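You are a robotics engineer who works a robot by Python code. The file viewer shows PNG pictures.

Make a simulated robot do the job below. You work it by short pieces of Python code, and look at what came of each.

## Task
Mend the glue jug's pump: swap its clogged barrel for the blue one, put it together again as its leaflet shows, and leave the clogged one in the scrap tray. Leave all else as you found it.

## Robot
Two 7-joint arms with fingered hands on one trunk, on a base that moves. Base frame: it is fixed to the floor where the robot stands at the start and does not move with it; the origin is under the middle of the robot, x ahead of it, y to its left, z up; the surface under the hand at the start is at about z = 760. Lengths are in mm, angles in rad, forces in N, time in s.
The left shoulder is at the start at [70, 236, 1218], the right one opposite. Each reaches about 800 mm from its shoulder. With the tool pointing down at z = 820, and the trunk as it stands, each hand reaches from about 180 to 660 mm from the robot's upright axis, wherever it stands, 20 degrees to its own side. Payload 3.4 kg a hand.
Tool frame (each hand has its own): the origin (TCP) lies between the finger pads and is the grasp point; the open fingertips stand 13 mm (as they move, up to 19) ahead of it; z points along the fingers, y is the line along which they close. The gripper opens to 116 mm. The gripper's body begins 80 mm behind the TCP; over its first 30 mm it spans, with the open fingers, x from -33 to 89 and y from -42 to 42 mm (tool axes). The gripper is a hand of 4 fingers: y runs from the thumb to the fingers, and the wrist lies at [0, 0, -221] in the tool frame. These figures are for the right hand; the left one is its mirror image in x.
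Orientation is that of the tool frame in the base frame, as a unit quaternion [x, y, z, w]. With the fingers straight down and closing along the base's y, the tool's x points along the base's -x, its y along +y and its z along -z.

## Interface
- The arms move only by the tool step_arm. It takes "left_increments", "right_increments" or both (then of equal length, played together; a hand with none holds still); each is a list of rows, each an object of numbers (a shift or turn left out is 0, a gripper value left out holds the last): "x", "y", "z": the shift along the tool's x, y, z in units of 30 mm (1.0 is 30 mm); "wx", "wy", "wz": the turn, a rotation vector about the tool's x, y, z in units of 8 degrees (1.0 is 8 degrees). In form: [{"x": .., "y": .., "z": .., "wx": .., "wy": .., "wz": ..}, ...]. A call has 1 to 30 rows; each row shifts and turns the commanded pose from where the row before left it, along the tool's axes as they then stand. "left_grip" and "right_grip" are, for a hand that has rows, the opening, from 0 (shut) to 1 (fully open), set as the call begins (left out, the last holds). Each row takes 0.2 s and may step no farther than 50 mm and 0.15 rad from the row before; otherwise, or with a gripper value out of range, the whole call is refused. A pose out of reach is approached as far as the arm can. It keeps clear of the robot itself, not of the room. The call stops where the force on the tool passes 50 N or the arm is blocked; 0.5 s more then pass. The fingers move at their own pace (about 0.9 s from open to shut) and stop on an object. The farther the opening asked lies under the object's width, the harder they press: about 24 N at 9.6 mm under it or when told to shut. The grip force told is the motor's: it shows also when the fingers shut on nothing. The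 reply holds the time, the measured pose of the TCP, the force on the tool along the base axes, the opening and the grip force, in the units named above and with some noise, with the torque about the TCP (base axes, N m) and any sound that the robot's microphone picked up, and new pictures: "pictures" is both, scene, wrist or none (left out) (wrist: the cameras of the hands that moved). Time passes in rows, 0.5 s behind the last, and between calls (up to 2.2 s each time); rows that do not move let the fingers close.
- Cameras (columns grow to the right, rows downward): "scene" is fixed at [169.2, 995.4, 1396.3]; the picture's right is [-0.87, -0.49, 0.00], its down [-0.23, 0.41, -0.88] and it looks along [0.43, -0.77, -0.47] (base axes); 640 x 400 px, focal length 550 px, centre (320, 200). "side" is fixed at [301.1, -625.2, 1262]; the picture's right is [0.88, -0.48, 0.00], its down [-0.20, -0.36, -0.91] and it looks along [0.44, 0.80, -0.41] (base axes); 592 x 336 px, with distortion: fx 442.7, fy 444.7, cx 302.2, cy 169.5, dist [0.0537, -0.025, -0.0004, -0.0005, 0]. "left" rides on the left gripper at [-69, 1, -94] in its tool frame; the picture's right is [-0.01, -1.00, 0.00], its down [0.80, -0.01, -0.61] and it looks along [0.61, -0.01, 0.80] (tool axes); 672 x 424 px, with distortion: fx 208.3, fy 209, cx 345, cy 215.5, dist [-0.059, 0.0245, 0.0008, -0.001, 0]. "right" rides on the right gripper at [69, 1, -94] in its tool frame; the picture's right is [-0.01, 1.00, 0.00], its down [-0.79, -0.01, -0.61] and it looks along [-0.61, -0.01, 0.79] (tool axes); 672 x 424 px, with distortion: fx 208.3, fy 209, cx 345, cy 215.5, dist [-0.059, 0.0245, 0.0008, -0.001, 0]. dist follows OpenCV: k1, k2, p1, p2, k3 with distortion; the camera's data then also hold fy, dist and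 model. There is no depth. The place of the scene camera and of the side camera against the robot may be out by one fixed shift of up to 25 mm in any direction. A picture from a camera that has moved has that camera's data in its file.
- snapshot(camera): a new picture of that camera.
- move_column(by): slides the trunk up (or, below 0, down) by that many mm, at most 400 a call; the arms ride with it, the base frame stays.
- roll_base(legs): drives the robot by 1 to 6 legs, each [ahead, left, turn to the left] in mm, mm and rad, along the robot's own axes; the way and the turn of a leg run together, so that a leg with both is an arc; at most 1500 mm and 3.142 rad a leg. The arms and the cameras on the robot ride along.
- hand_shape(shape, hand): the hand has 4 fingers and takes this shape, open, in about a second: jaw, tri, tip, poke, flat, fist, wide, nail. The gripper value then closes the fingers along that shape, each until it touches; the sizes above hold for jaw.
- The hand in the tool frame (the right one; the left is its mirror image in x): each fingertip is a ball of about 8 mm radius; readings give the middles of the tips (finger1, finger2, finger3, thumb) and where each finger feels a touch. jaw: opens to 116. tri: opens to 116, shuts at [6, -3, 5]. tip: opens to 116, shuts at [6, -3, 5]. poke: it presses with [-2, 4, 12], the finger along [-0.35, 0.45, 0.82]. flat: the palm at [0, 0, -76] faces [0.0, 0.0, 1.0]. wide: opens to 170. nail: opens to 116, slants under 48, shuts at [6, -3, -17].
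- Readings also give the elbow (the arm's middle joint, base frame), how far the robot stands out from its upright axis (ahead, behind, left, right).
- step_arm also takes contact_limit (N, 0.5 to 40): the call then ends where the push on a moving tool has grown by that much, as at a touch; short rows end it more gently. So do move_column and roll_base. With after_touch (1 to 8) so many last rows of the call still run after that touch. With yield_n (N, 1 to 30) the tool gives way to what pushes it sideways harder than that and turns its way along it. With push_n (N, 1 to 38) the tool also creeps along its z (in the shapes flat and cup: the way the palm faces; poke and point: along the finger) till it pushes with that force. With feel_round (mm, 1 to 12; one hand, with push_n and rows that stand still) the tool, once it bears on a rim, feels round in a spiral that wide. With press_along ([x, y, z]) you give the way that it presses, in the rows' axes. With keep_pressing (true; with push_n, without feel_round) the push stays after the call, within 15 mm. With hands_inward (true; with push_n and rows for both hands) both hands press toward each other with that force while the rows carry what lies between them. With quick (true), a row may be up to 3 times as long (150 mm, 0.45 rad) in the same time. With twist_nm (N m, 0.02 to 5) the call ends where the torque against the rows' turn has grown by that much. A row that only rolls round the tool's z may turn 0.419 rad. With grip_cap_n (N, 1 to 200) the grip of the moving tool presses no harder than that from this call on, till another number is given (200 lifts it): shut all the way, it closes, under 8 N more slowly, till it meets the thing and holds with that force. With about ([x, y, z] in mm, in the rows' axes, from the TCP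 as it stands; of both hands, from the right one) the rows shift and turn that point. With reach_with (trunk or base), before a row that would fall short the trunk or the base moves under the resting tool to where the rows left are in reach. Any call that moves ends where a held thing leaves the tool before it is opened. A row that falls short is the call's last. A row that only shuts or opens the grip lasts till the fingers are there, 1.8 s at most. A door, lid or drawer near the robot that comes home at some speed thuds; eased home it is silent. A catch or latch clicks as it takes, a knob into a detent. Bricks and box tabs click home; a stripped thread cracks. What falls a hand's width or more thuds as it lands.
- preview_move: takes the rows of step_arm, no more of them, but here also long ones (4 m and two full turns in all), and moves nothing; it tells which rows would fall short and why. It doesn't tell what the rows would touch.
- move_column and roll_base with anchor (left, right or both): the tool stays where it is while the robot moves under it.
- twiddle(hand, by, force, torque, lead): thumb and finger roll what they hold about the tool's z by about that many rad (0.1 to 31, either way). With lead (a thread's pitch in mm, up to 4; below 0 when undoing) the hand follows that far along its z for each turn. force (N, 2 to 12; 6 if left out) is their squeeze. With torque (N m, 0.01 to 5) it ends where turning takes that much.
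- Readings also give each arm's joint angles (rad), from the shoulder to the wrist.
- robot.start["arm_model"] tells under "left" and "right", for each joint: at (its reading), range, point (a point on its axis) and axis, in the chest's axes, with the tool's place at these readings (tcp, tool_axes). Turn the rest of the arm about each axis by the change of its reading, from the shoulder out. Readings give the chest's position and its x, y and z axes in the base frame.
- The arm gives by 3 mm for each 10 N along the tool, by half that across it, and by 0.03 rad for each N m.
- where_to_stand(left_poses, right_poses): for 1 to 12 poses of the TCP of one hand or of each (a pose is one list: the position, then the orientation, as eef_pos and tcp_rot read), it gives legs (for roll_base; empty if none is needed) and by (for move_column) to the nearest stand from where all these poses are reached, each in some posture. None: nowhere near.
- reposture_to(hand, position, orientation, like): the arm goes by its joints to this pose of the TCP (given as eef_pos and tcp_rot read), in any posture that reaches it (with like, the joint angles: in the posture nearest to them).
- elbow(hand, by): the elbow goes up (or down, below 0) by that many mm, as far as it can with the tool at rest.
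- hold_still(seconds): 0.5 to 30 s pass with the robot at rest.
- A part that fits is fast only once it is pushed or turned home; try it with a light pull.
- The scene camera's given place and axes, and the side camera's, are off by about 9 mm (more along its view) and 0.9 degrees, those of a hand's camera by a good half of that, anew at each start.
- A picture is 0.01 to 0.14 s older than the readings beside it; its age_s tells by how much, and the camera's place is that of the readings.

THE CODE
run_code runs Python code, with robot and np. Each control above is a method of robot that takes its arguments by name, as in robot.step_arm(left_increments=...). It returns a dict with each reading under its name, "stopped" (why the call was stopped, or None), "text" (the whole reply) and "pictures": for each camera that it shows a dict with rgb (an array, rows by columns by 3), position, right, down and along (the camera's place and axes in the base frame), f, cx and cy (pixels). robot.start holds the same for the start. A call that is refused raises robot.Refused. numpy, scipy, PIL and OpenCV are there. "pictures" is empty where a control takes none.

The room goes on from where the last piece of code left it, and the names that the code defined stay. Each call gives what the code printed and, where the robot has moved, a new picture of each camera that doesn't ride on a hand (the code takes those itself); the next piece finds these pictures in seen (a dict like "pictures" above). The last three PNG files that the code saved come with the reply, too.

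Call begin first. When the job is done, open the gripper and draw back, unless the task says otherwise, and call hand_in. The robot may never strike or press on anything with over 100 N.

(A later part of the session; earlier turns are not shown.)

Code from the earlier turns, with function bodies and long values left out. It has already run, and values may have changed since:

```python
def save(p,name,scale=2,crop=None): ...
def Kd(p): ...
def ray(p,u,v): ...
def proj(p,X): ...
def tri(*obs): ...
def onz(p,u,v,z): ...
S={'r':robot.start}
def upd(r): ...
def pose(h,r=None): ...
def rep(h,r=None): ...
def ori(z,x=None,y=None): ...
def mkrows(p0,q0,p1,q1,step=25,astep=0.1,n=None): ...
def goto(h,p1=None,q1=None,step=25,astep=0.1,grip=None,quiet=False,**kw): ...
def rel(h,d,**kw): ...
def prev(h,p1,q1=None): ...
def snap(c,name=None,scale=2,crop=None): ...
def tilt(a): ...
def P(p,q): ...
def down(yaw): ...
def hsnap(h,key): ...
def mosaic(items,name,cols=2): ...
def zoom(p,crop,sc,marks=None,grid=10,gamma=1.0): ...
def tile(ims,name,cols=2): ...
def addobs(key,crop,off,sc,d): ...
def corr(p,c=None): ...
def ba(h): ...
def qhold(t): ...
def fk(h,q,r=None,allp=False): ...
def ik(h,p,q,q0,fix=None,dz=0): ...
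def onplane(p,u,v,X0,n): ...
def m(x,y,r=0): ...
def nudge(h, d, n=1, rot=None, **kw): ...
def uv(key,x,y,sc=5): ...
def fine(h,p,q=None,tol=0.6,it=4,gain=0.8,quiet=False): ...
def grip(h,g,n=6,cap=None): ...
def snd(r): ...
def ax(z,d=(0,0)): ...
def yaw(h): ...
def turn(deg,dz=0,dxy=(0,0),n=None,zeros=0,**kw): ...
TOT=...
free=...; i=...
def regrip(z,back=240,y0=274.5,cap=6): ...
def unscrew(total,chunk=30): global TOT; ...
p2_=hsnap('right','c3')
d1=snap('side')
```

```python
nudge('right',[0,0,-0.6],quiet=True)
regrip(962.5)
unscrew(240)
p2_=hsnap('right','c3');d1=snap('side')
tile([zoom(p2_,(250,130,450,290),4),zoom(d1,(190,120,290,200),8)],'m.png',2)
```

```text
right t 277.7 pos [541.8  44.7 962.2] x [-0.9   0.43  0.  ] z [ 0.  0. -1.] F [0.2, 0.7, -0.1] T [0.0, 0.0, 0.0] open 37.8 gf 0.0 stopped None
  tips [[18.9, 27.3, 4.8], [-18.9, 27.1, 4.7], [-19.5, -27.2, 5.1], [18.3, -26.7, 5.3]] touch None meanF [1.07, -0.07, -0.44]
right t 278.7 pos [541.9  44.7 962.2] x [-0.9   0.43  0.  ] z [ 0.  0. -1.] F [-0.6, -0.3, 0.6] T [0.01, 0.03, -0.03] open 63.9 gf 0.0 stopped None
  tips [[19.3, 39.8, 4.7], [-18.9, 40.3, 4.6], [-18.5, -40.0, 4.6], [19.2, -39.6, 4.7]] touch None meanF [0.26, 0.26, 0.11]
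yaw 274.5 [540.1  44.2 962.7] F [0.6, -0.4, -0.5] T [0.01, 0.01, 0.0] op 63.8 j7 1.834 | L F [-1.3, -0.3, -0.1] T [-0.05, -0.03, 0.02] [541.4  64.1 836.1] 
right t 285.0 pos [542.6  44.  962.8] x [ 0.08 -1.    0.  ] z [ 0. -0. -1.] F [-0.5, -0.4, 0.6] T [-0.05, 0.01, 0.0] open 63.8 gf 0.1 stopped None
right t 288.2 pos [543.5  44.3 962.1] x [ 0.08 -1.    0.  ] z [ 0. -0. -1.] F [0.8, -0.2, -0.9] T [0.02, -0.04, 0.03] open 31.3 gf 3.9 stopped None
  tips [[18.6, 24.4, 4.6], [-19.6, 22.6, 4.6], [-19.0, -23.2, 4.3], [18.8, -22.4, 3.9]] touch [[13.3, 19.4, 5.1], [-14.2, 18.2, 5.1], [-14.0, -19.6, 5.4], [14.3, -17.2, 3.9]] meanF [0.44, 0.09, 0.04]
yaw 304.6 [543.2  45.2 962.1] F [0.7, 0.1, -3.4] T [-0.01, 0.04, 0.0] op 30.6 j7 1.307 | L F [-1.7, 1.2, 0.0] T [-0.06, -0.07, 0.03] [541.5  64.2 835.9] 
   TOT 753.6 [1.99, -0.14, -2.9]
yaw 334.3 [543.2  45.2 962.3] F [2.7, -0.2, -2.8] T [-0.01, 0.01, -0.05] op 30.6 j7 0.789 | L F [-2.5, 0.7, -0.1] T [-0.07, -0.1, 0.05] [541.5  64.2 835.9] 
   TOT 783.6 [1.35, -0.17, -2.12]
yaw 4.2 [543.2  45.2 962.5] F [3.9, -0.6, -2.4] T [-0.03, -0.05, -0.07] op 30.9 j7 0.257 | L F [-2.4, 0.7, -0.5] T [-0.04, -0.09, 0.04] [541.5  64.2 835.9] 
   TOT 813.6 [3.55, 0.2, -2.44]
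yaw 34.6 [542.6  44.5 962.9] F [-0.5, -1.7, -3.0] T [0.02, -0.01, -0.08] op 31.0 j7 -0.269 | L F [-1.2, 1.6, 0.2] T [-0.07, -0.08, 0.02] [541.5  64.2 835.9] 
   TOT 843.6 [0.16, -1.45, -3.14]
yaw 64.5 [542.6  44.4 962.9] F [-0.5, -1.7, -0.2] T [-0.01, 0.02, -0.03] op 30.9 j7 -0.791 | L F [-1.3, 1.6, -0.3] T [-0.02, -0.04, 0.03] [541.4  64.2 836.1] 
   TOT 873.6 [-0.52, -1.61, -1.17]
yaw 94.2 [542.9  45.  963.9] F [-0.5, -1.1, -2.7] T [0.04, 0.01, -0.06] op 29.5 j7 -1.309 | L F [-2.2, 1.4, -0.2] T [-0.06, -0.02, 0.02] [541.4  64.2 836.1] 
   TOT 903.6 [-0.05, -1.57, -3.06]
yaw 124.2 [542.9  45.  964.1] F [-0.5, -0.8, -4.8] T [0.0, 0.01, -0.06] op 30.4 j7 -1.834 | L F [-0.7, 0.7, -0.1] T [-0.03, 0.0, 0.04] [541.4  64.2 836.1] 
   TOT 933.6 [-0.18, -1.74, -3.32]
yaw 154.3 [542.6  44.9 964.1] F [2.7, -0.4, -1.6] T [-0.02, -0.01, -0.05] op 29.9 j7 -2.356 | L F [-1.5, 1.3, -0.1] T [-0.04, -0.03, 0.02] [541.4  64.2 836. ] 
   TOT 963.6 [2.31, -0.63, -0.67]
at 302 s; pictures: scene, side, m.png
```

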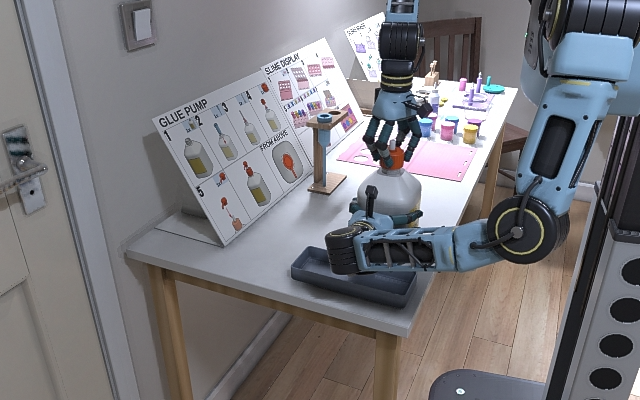

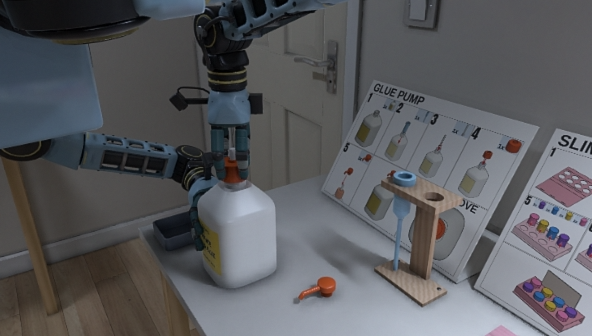

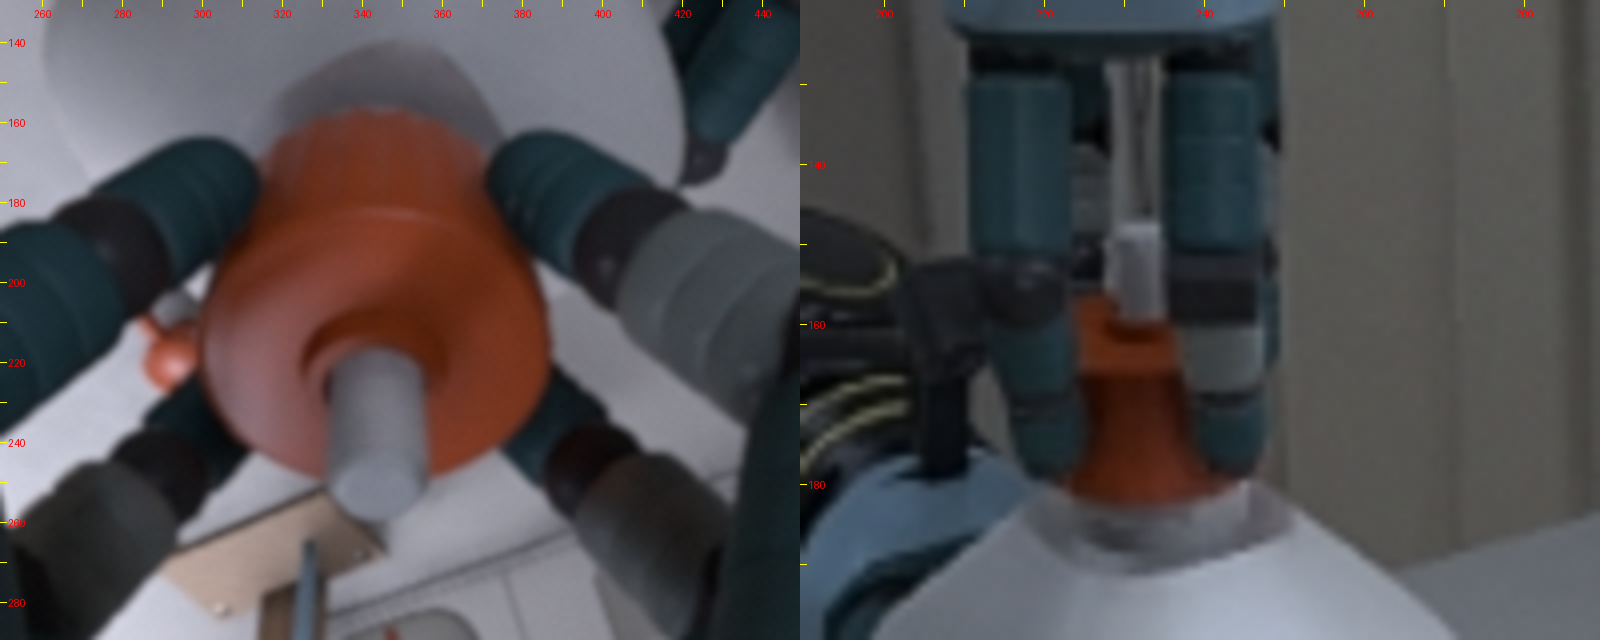

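```python
def pulltest(n=4):
    for i in range(n):
        r=nudge('right',[0,0,0.9],zeros=2)
        if r['right_mean force'][2]<-3.5:
            nudge('right',[0,0,-0.9*(i+1)],quiet=True);return False
    return True
free=pulltest();print(free)
if not free:
    regrip(964.5)
    unscrew(240)
p2_=hsnap('right','c3');d1=snap('side')
tile([zoom(p2_,(250,130,450,290),4),zoom(d1,(190,120,290,200),8)],'m.png',2)
```

```text
right t 303.1 pos [542.8  45.  964.4] x [-0.9   0.43  0.  ] z [-0.  0. -1.] F [1.5, -1.4, -4.6] T [0.01, -0.01, -0.06] open 29.9 gf 6.1 stopped None
False
right t 306.2 pos [542.7  44.3 963.7] x [-0.9   0.43  0.  ] z [-0.  0. -1.] F [-0.3, -0.6, -0.1] T [0.02, 0.01, 0.0] open 37.3 gf 0.1 stopped None
  tips [[19.4, 27.2, 5.0], [-19.0, 27.9, 5.5], [-18.4, -27.2, 5.4], [19.3, -26.9, 4.5]] touch None meanF [0.03, -0.37, -0.65]
right t 307.2 pos [542.7  44.3 963.7] x [-0.9   0.43  0.  ] z [-0.  0. -1.] F [-0.5, 0.1, 0.1] T [-0.02, 0.0, 0.03] open 63.6 gf 0.0 stopped None
  tips [[19.1, 40.4, 5.5], [-19.7, 40.2, 4.6], [-19.4, -39.7, 5.5], [19.2, -40.1, 4.7]] touch None meanF [-0.03, 0.1, 0.16]
yaw 274.6 [542.9  44.8 965.2] F [-0.7, 0.4, 1.3] T [-0.01, 0.03, 0.01] op 63.6 j7 1.827 | L F [-0.1, 0.4, -0.2] T [-0.03, -0.07, 0.01] [541.4  64.3 836. ] 
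right t 313.5 pos [542.4  45.  964.4] x [ 0.08 -1.    0.01] z [ 0.   -0.01 -1.  ] F [-0.2, 0.1, 0.6] T [-0.02, 0.01, -0.01] open 63.6 gf 0.0 stopped None
right t 316.2 pos [542.9  45.1 964. ] x [ 0.08 -1.    0.01] z [ 0.   -0.01 -1.  ] F [2.4, -0.4, 0.2] T [0.03, -0.04, 0.01] open 30.6 gf 6.1 stopped None
  tips [[19.8, 22.9, 4.3], [-19.3, 23.0, 3.5], [-18.9, -22.9, 4.5], [19.2, -23.0, 4.8]] touch [[15.6, 18.5, 4.2], [-15.6, 17.8, 3.2], [-14.6, -18.5, 5.4], [16.0, -19.2, 5.4]] meanF [1.2, -0.07, -0.06]
yaw 304.6 [541.9  44.7 964.5] F [0.8, -0.6, -3.3] T [0.05, 0.01, -0.06] op 30.3 j7 1.309 | L F [-1.5, 1.3, -0.1] T [-0.03, -0.14, 0.01] [541.4  64.3 836. ] 
   TOT 993.6 [1.4, -0.64, -2.55]
yaw 334.3 [541.8  44.6 964.8] F [2.6, -0.5, -2.8] T [0.01, 0.01, -0.03] op 30.3 j7 0.791 | L F [-3.0, 2.2, 0.0] T [-0.01, -0.09, 0.03] [541.4  64.3 836. ] 
   TOT 1023.6 [1.66, -0.07, -3.66]
yaw 4.2 [541.8  44.7 964.8] F [2.6, -1.0, -1.1] T [0.01, 0.04, -0.02] op 30.2 j7 0.265 | L F [-2.1, 0.7, 0.3] T [-0.06, -0.06, 0.02] [541.4  64.3 836. ] 
   TOT 1053.6 [1.47, -1.1, -1.89]
yaw 34.6 [542.1  45.5 966.4] F [-0.3, -1.6, -3.1] T [0.01, 0.01, -0.03] op 30.2 j7 -0.269 | L F [-2.0, 1.4, 0.2] T [-0.05, -0.06, 0.02] [541.4  64.4 836. ] 
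   TOT 1083.6 [0.37, -1.09, -3.28]
yaw 64.3 [543.1  45.2 966. ] F [-0.1, -0.6, -0.5] T [0.04, 0.01, 0.01] op 29.7 j7 -0.785 | L F [-0.9, 1.6, 0.0] T [-0.03, -0.09, 0.04] [541.4  64.4 836. ] 
   TOT 1113.6 [0.84, -0.9, -0.16]
yaw 94.5 [541.7  45.6 967.9] F [1.2, 0.8, -0.6] T [0.01, 0.01, 0.01] op 31.4 j7 -1.309 | L F [-2.0, 0.9, 0.1] T [-0.04, -0.1, 0.01] [541.4  64.4 836. ] 
   TOT 1143.6 [0.96, -0.01, 0.15]
yaw 124.3 [542.2  44.8 968.2] F [0.2, 0.2, -0.4] T [0.0, 0.02, -0.01] op 30.6 j7 -1.834 | L F [-1.9, 1.3, 0.5] T [-0.04, -0.03, 0.02] [541.3  64.4 836.1] 
   TOT 1173.6 [-0.02, 0.05, -0.02]
yaw 154.3 [542.4  45.1 970.8] F [-0.5, 0.4, -0.9] T [-0.04, -0.02, -0.02] op 30.0 j7 -2.356 | L F [-1.0, 1.4, -0.8] T [-0.03, 0.03, 0.04] [541.3  64.4 836.1] 
   TOT 1203.6 [-0.12, -0.45, -0.55]
free?
at 328 s; pictures: scene, side, m.png
```

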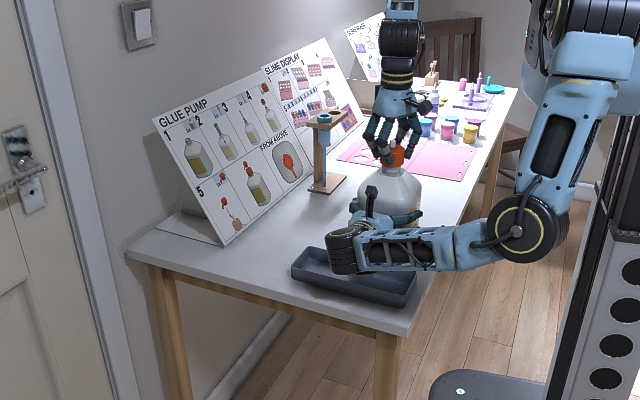

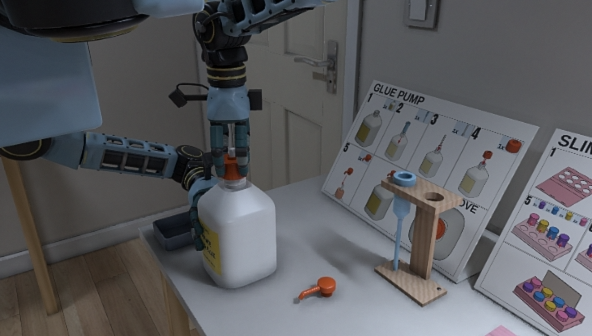

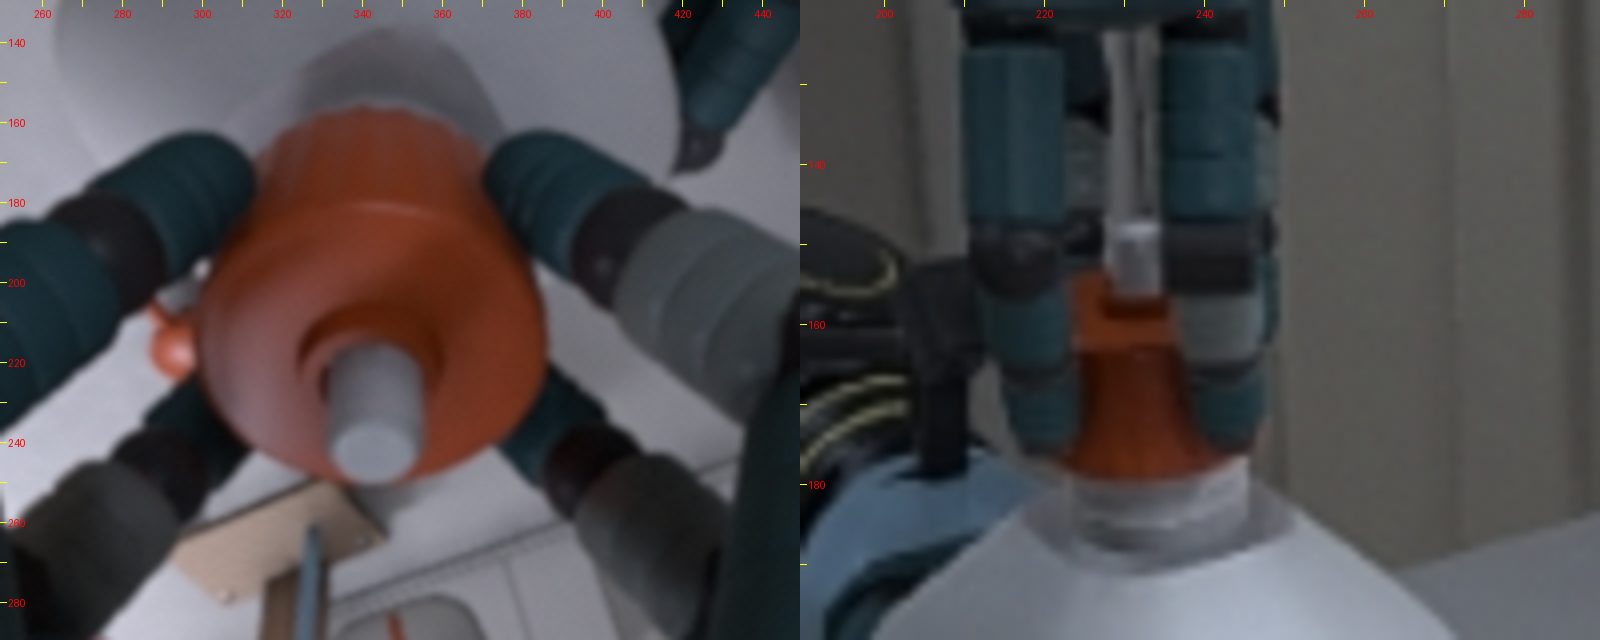

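```python
r=nudge('right',[0,0,60],n=20,contact_limit=4);snd(r)
p2_=hsnap('right','c4');d1=snap('side');s1=snap('scene')
tile([zoom(p2_,(250,110,450,290),3.5),zoom(d1,(190,100,280,200),7),zoom(s1,(355,90,440,190),7)],'m2.png',3)
```

```text
right t 332.6 pos [ 541.3   46.4 1030.1] x [-0.9   0.43 -0.01] z [ 0.   -0.01 -1.  ] F [0.3, -0.7, -0.3] T [0.0, 0.0, 0.0] open 30.4 gf 3.9 stopped None
at 333 s; pictures: scene, side
```

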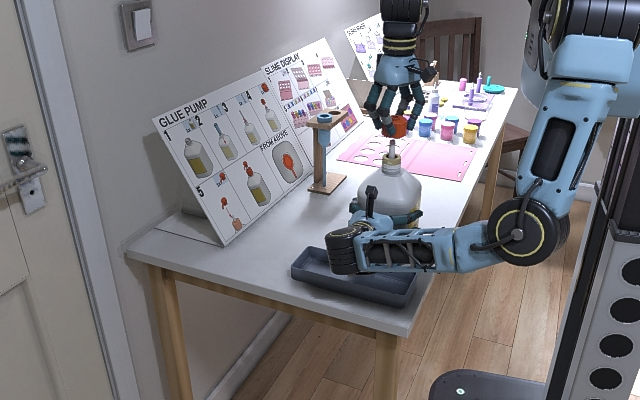

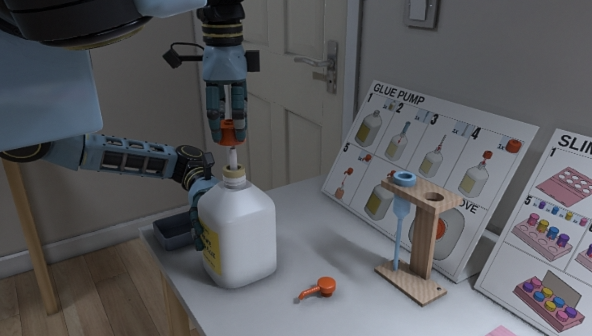

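```python
CP=np.array([530.,-150.])
nudge('right',[0,0,15],n=1,quiet=True)
goto('right',[CP[0],CP[1],1040],down(425))
goto('right',[CP[0],CP[1],800],down(364.5));print(S['r']['right_joint angles'])
r=nudge('right',[0,0,-30],n=30,contact_limit=2)
p=hsnap('right','c5');d1=snap('side')
tile([zoom(p,(250,110,450,290),3.5),zoom(d1,(230,260,340,336),7)],'m.png',2)
```

```text
right t 336.8 pos [ 534.7 -132.  1039.3] x [ 0.28  0.96 -0.  ] z [-0.01 -0.   -1.  ] F [-0.2, 0.6, 0.8] T [0.0, 0.01, 0.0] open 30.4 gf 4.1 stopped None
right t 340.1 pos [ 529.6 -149.9  798.9] x [1.   0.07 0.  ] z [-0.  0. -1.] F [0.5, 0.2, 0.2] T [0.04, 0.0, 0.0] open 30.1 gf 4.3 stopped None
[1.225, 0.887, -2.143, 2.122, -2.293, 1.035, 0.11]
right t 345.1 pos [ 530.1 -148.9  781.3] x [1.   0.07 0.  ] z [ 0.  0. -1.] F [-0.9, 0.4, 1.1] T [0.02, -0.02, -0.01] open 31.0 gf 4.9 stopped stopped in row 23 (right hand): the force on the tool changed by as much as was asked; the commanded pose now lies on the row's line, as far along as the tool got
at 345 s; pictures: scene, side, m.png
```

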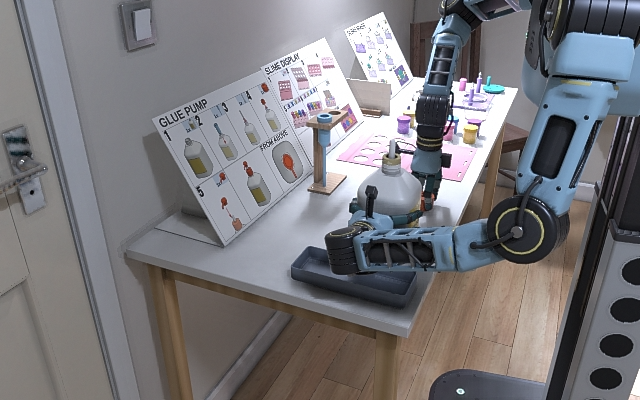

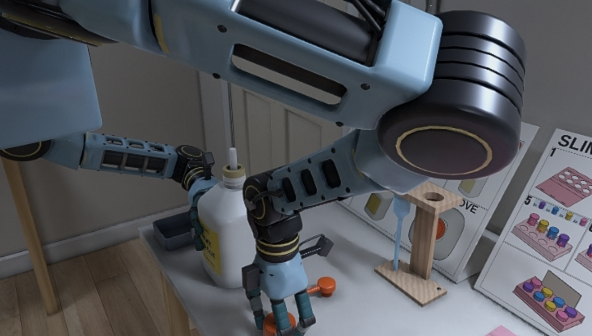

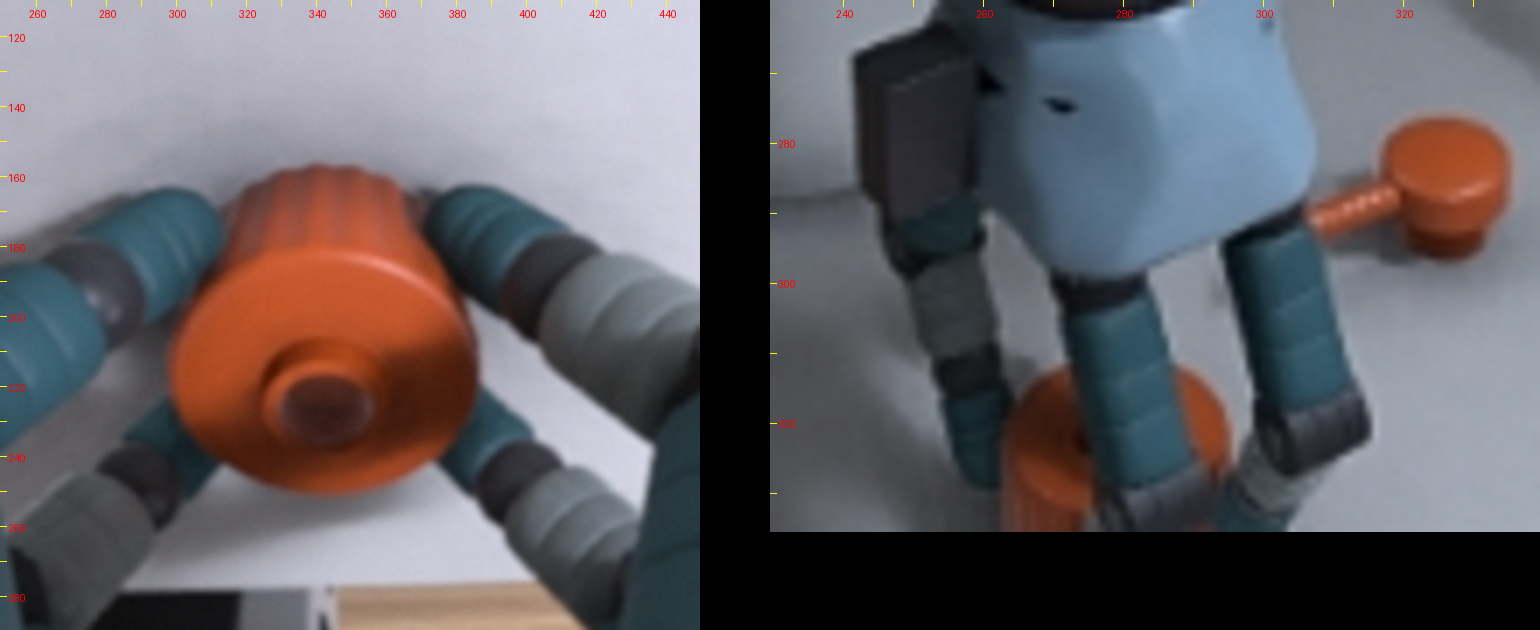

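```python
for i in range(8):
    r=nudge('right',[0,0,-0.7],zeros=2)
    if r['right_mean force'][2]>2:break
CZ=pose('right')[0].copy();print(CZ)
nudge('right',[0,0,0.5],quiet=True)
grip('right',0.33,n=3,cap=10);r=grip('right',0.55,n=2)
assert not r.get('right_touch')
goto('right',[CP[0],CP[1],830],down(364.5),step=10);p=hsnap('right','c6')
goto('right',[CP[0],CP[1],1040],down(364.5))
goto('right',ax(1030),down(364.5));p1_=hsnap('right','n0')
goto('right',ax(1030),down(274.5),astep=0.14);p2_=hsnap('right','n1');d1=snap('side');s1=snap('scene')
tile([zoom(p1_,(280,110,410,230),6),zoom(p2_,(280,110,410,230),6),zoom(d1,(205,140,265,200),12),zoom(s1,(362,130,422,190),12)],'m.png',2)
```

```text
right t 346.1 pos [ 530.1 -149.   781.4] x [1.   0.07 0.  ] z [-0.  0. -1.] F [-0.5, -0.1, 1.5] T [0.02, 0.04, 0.04] open 30.2 gf 4.4 stopped None
right t 346.9 pos [ 530.1 -149.   781.1] x [1.   0.07 0.  ] z [ 0.  0. -1.] F [-0.8, -0.5, 3.0] T [0.03, 0.01, -0.01] open 30.4 gf 5.9 stopped None
[ 530.1 -149.   781.1]
right t 348.6 pos [ 530.5 -150.   779.5] x [1.   0.07 0.  ] z [-0.  0. -1.] F [0.1, 0.4, 0.1] T [0.01, 0.01, 0.02] open 37.3 gf 0.0 stopped None
  tips [[19.0, 27.0, 5.7], [-18.8, 27.2, 5.1], [-18.8, -27.1, 4.7], [18.0, -26.9, 5.1]] touch None meanF [0.12, 0.01, 0.95]
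right t 349.6 pos [ 530.5 -150.   779.5] x [1.   0.07 0.  ] z [-0.  0. -1.] F [0.0, -0.4, 0.1] T [0.01, 0.0, 0.0] open 63.0 gf 0.1 stopped None
  tips [[19.1, 39.2, 5.2], [-19.6, 38.2, 3.9], [-19.7, -38.5, 4.5], [17.7, -40.3, 5.3]] touch None meanF [-0.12, -0.02, -0.1]
right t 351.5 pos [ 527.8 -149.5  830.6] x [1.   0.08 0.  ] z [ 0.  0. -1.] F [1.1, 0.3, 0.6] T [0.0, 0.04, 0.0] open 63.1 gf 0.1 stopped None
right t 353.5 pos [ 532.  -149.5  981.7] x [ 1.    0.08 -0.  ] z [-0.  0. -1.] F [0.8, -0.3, 0.0] T [0.0, 0.01, 0.01] open 63.1 gf 0.1 stopped None
right t 355.9 pos [ 542.5   44.4 1029.9] x [ 1.    0.08 -0.01] z [-0.01 -0.   -1.  ] F [0.7, 0.1, -0.2] T [0.02, 0.02, -0.02] open 63.1 gf 0.0 stopped None
right t 358.9 pos [ 544.4   46.1 1028.9] x [ 0.08 -1.    0.  ] z [ 0.01  0.   -1.  ] F [-0.2, 0.0, 0.1] T [0.0, -0.01, 0.02] open 63.1 gf 0.1 stopped None
at 359 s; pictures: scene, side, m.png
```

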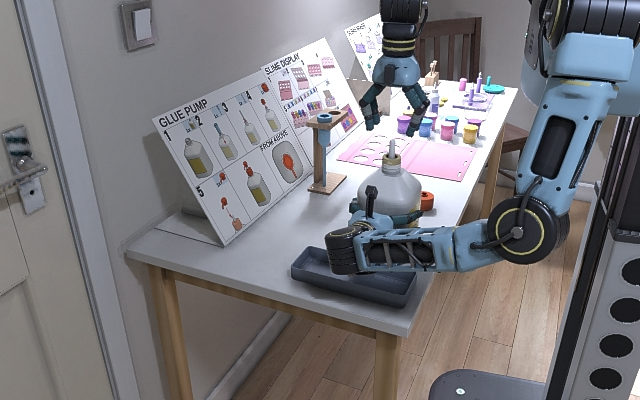

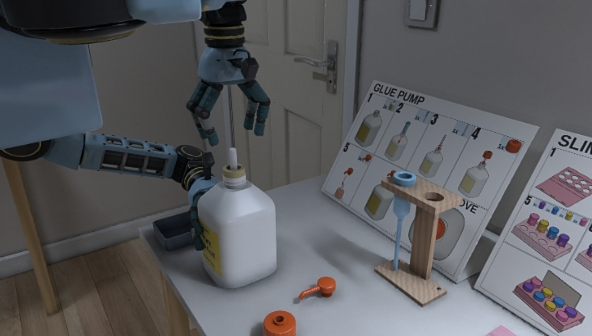

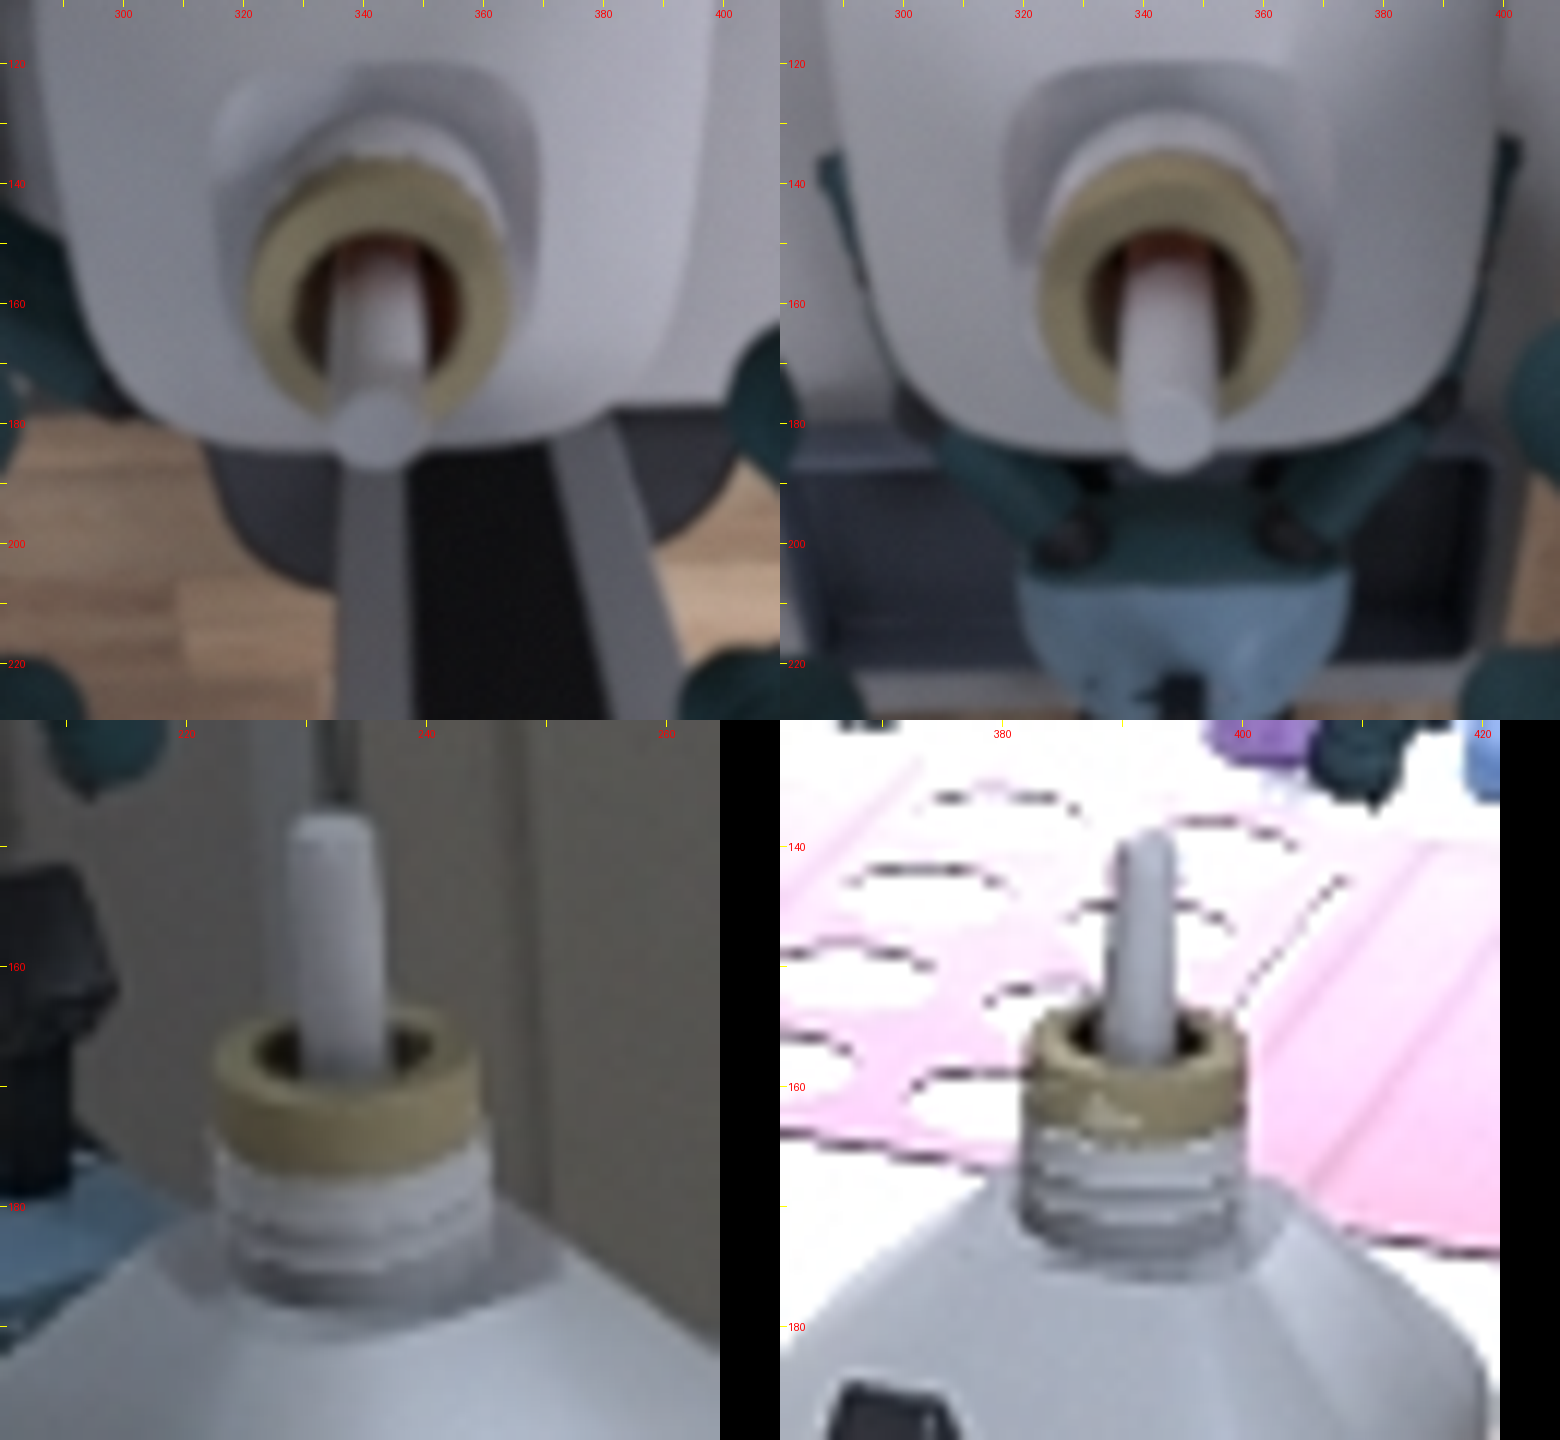

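```python
_goto=goto
def goto(h,p1=None,q1=None,strict=True,**kw):
    r=_goto(h,p1,q1,**kw)
    if p1 is not None and not r['stopped']:
        e=np.linalg.norm(pose(h)[0]-np.array(p1))
        if e>6:
            print('SHORT',e,[l for l in r['text'].split('\n') if 'short' in l or 'reach' in l],r[h+'_joint angles'])
            if strict: raise RuntimeError('fell short')
    return r
def prevpath(h,pts,n=8):
    p0,q0=pose(h);rows=[]
    for p1,q1 in pts:
        rows+=mkrows(p0,q0,p1,q1,n=n);p0,q0=np.array(p1,float),q1
    print(robot.preview_move(**{h+'_increments':rows})['text'])
print(S['r']['right_joint angles'],S['r']['right_elbow'])
HOLE=np.array([786.8,-177.4]);BLUE=np.array([781.5,-114.4])
prevpath('right',[(ax(958),down(274.5)),(ax(1168),down(274.5)),([*HOLE,1168],down(274.5)),([*HOLE,960],down(274.5))],n=7)
```

```text
[1.655, 0.333, -1.71, 1.991, -1.55, 1.436, 1.815] [608.0, -247.9, 1291.5]
every row is in reach
right fingertips at the last pose, as now bent (base frame): [[748.0, -201.0, 955.0], [746.0, -163.0, 956.0], [824.0, -156.0, 955.0], [827.0, -193.0, 955.0]]
at 359 s; pictures: scene, side
```

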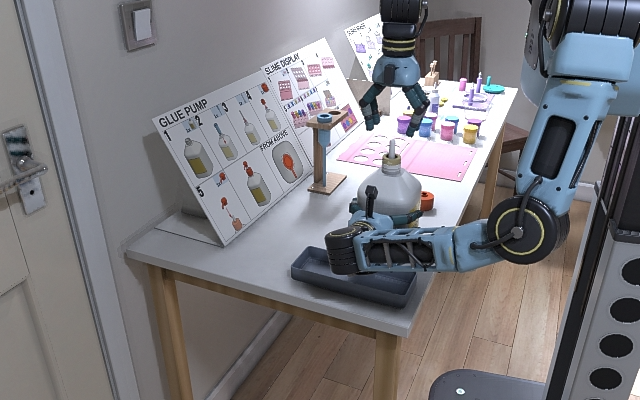

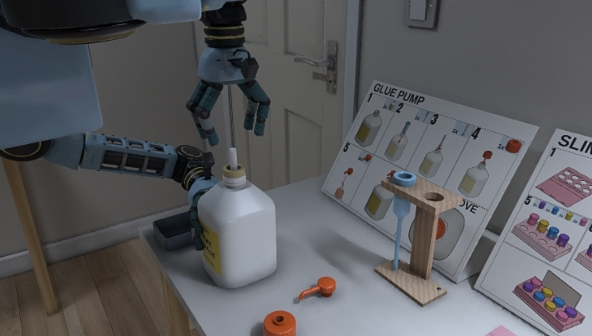

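```python
AX=np.array([542.7,44.8])
goto('right',ax(958),down(274.5),step=8,contact_limit=4,grip=0.45)
fine('right',ax(958),down(274.5),tol=1.0,it=2)
p0=hsnap('right','o0')
grip('right',0.0,n=8,cap=5)
p1_=hsnap('right','o1');d0=snap('side')
for i in range(3):
    r=nudge('right',[0,0,3],n=2,zeros=2);snd(r)
    if r['right_mean force'][2]<-4:break
print(r['right_fingertips'],r.get('right_touch'))
p2_=hsnap('right','o2');d1=snap('side')
tile([zoom(p1_,(270,140,420,290),4),zoom(p2_,(270,140,420,290),4),zoom(d0,(200,135,270,200),9),zoom(d1,(200,135,270,200),9)],'m.png',2)
```

```text
right t 362.3 pos [542.   44.5 957.6] x [ 0.08 -1.    0.  ] z [ 0.  0. -1.] F [0.8, 1.0, 0.7] T [-0.02, 0.0, -0.02] open 51.3 gf 0.0 stopped None
right t 362.3 pos [542.   44.5 957.6] x [ 0.08 -1.    0.  ] z [ 0.  0. -1.] F [0.8, 1.0, 0.7] T [-0.02, 0.0, -0.02] open 51.3 gf 0.0 stopped None
right t 365.3 pos [542.3  44.7 957.6] x [ 0.08 -1.    0.  ] z [ 0.  0. -1.] F [1.3, 0.3, 0.0] T [0.01, -0.01, 0.0] open 17.2 gf 4.0 stopped None
  tips [[18.9, 14.2, 4.9], [-19.2, 15.5, 3.7], [-18.8, -16.0, 3.9], [18.1, -16.4, 4.2]] touch [[14.4, 10.4, 4.6], [-13.8, 9.6, 4.9], [-13.6, -11.5, 6.1], [13.8, -12.1, 4.6]] meanF [0.68, 0.08, 0.07]
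right t 366.2 pos [542.1  45.3 960.4] x [ 0.08 -1.    0.  ] z [ 0.  0. -1.] F [0.3, -0.1, -1.1] T [0.01, 0.0, -0.03] open 16.9 gf 4.2 stopped None
right t 367.1 pos [541.9  43.  962.5] x [ 0.08 -1.    0.  ] z [ 0.  0. -1.] F [-0.2, -1.0, -0.2] T [-0.01, 0.03, -0.05] open 16.9 gf 3.9 stopped None
right t 368.0 pos [542.8  44.9 964.8] x [ 0.08 -1.    0.  ] z [ 0.  0. -1.] F [0.2, -0.7, -1.6] T [-0.02, 0.0, 0.04] open 16.9 gf 3.5 stopped None
[[19.3, 13.9, 3.5], [-19.2, 15.5, 3.7], [-18.8, -16.0, 3.9], [18.1, -16.4, 4.2]] [[14.7, 9.8, 3.7], [-14.4, 9.9, 4.0], [-13.6, -12.3, 4.1], [14.0, -12.2, 3.6]]
at 368 s; pictures: scene, side, m.png
```

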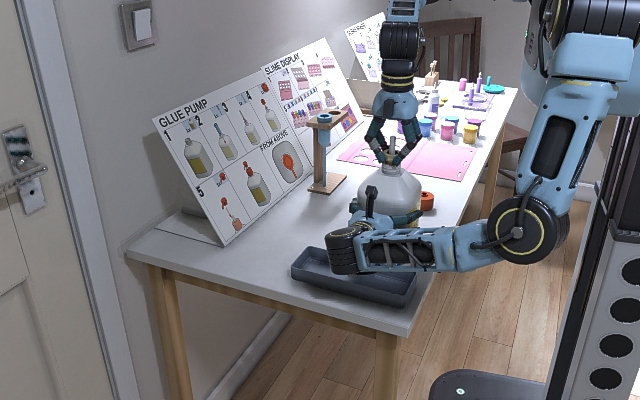

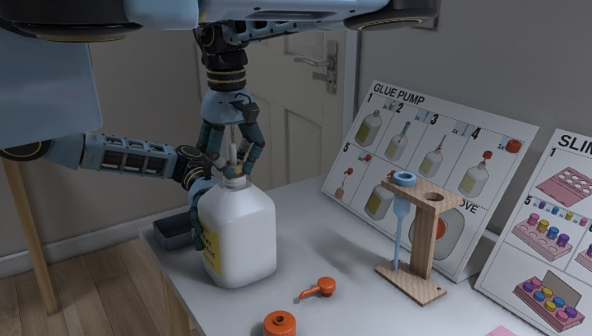

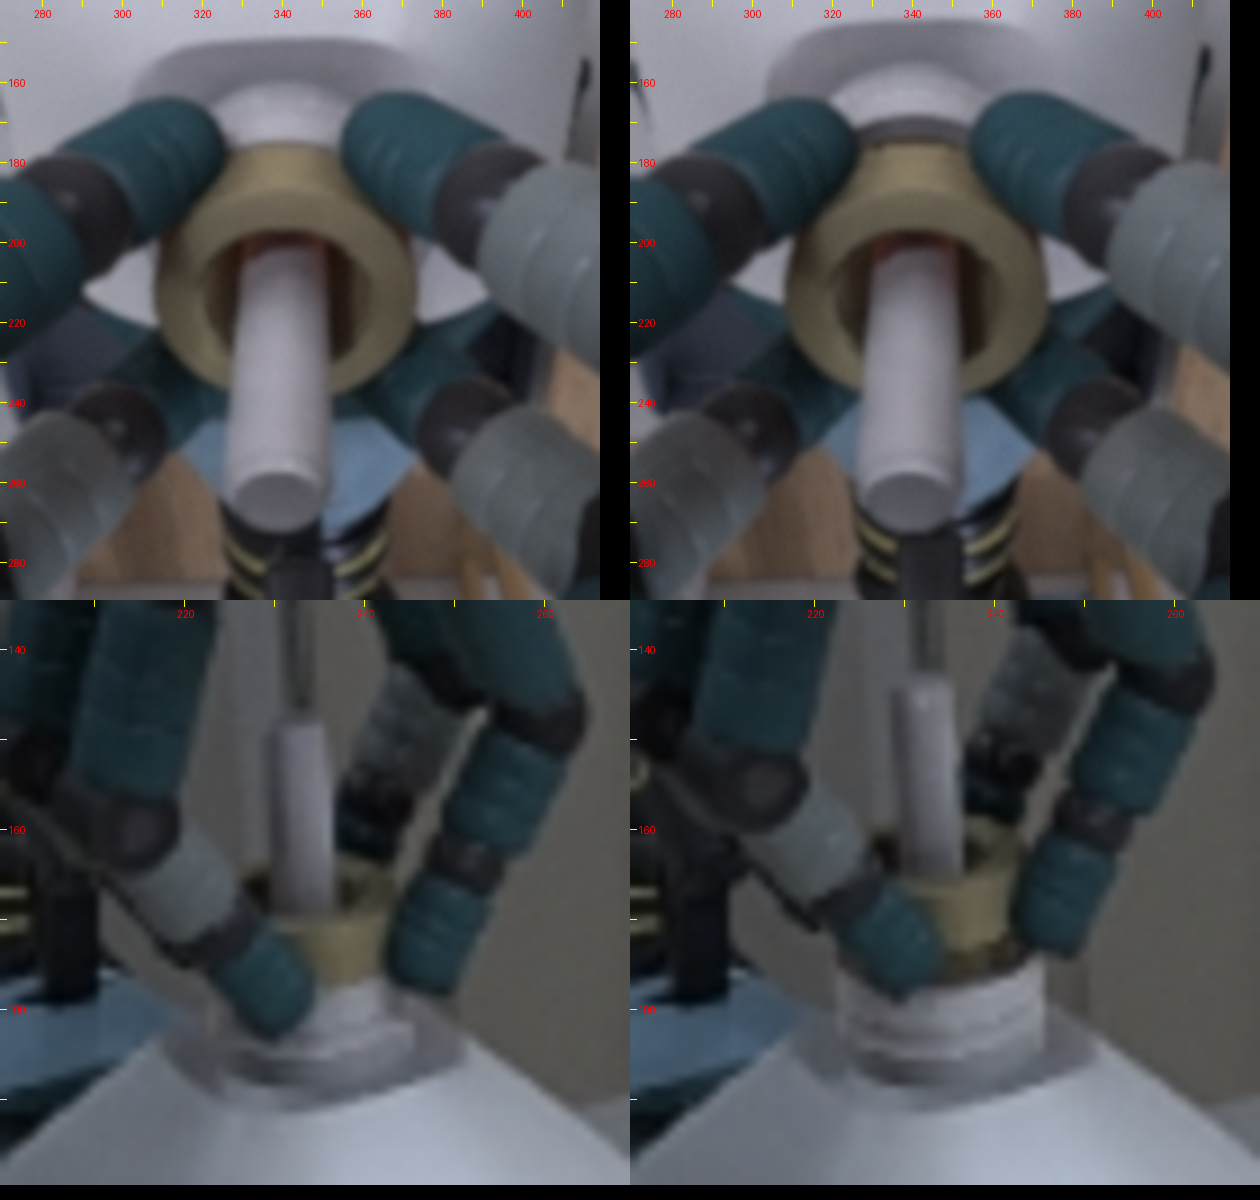

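```python
r=goto('right',ax(1040),down(274.5),step=5,contact_limit=4)
if not r['stopped']: r=goto('right',ax(1170),down(274.5),step=8,contact_limit=4)
print(r['right_fingertips'],r.get('right_touch'),r['right_joint angles'])
p2_=hsnap('right','o3');d1=snap('side');s1=snap('scene')
tile([zoom(p2_,(270,80,420,290),4),zoom(d1,(190,10,280,210),4.2),zoom(s1,(350,10,440,210),4.2)],'m.png',3)
```

```text
right t 371.8 pos [ 541.6   44.6 1041.6] x [ 0.07 -1.    0.01] z [-0.01 -0.01 -1.  ] F [0.3, -0.3, -0.7] T [0.02, -0.01, 0.0] open 16.8 gf 3.3 stopped None
right t 377.5 pos [ 541.7   43.9 1171.8] x [ 0.09 -1.    0.  ] z [ 0. -0. -1.] F [-0.4, 0.5, 0.2] T [0.0, -0.02, -0.01] open 16.5 gf 4.2 stopped None
[[19.3, 13.9, 3.5], [-19.2, 15.5, 3.7], [-19.4, -16.4, 5.5], [18.1, -16.4, 4.2]] [[13.9, 9.5, 3.8], [-13.7, 10.0, 4.7], [-15.3, -12.1, 5.4], [14.4, -12.4, 3.6]] [1.848, 0.335, -1.443, 1.913, -1.25, 1.684, 1.768]
at 377 s; pictures: scene, side, m.png
```

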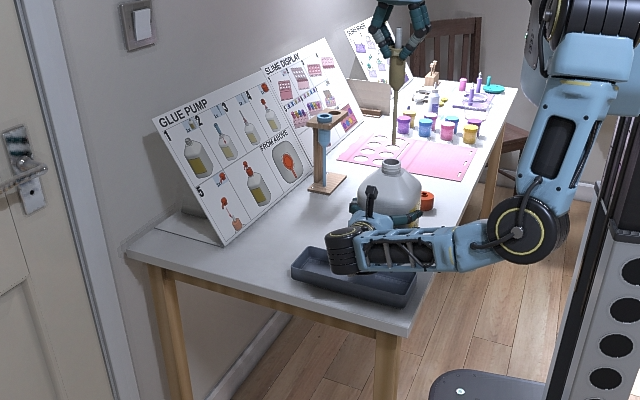

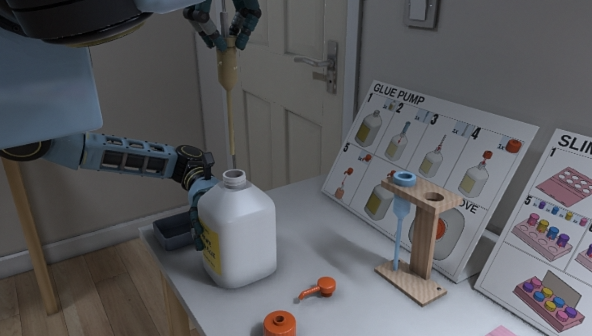

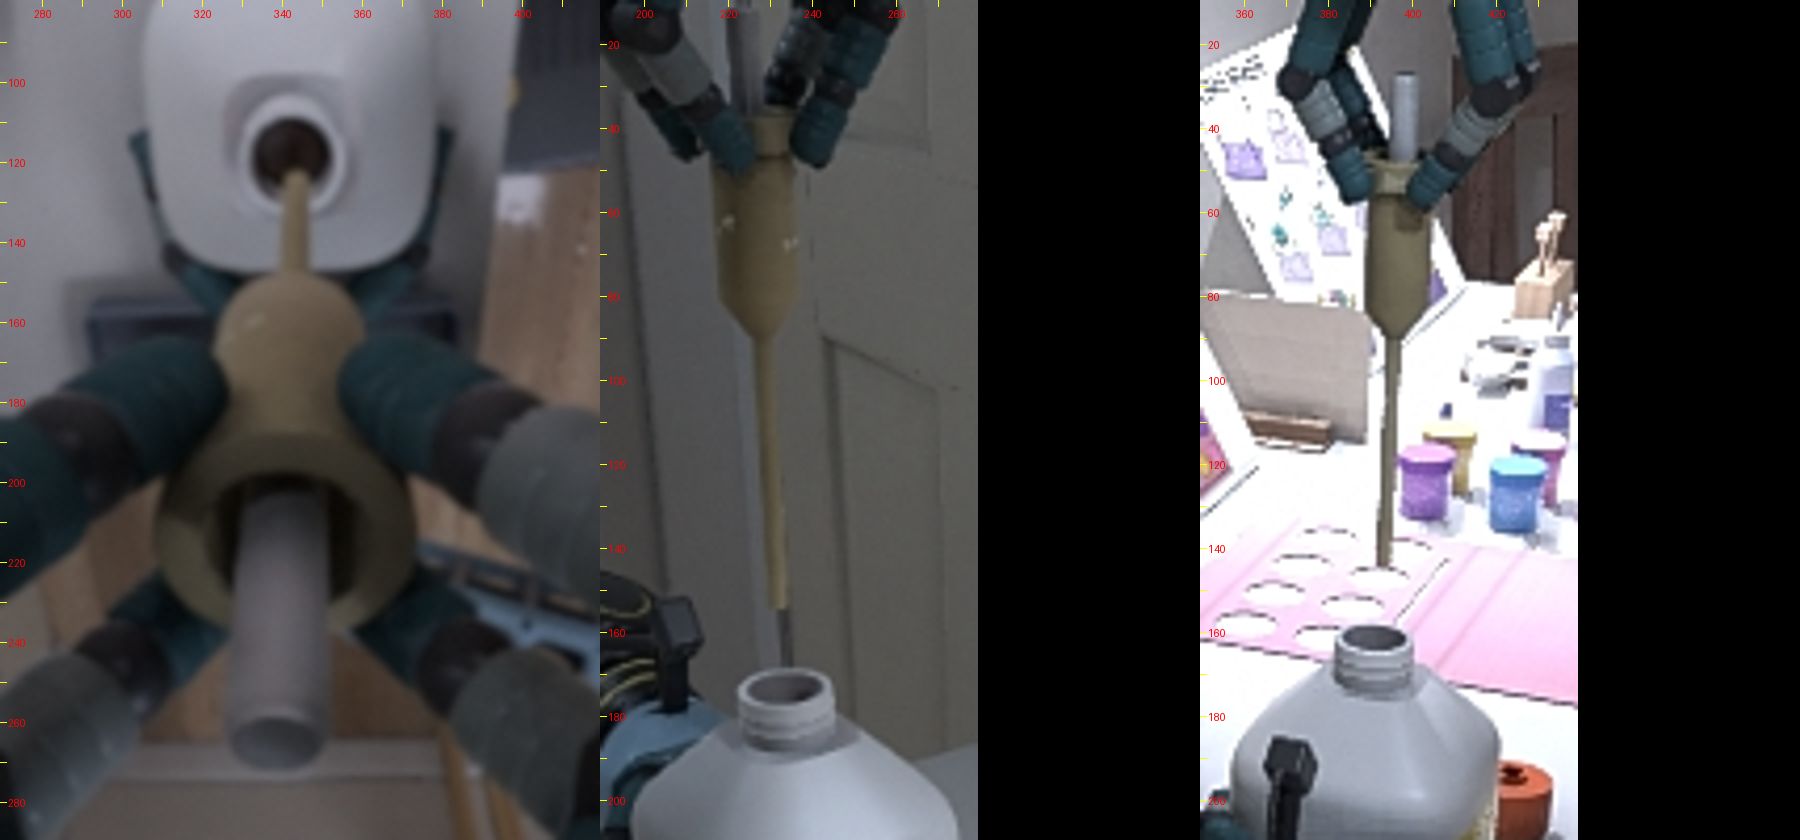

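```python
goto('right',[*HOLE,1170],down(274.5),step=15)
goto('right',[*HOLE,1150],down(274.5),step=5,contact_limit=3)
p2_=hsnap('right','o4');d1=snap('side');s1=snap('scene')
tile([zoom(p2_,(290,80,400,200),6),zoom(d1,(400,150,470,220),10),zoom(s1,(300,80,370,150),10)],'m.png',3)
```

```text
right t 383.5 pos [ 786.9 -177.9 1169.1] x [ 0.08 -1.   -0.01] z [ 0.    0.01 -1.  ] F [-0.3, 0.9, -1.0] T [-0.01, -0.01, 0.02] open 15.5 gf 3.5 stopped None
right t 385.0 pos [ 786.6 -176.4 1148.5] x [ 0.07 -1.   -0.01] z [-0.    0.01 -1.  ] F [0.4, 0.5, -0.3] T [-0.01, -0.02, 0.01] open 16.2 gf 3.5 stopped None
at 385 s; pictures: scene, side
```

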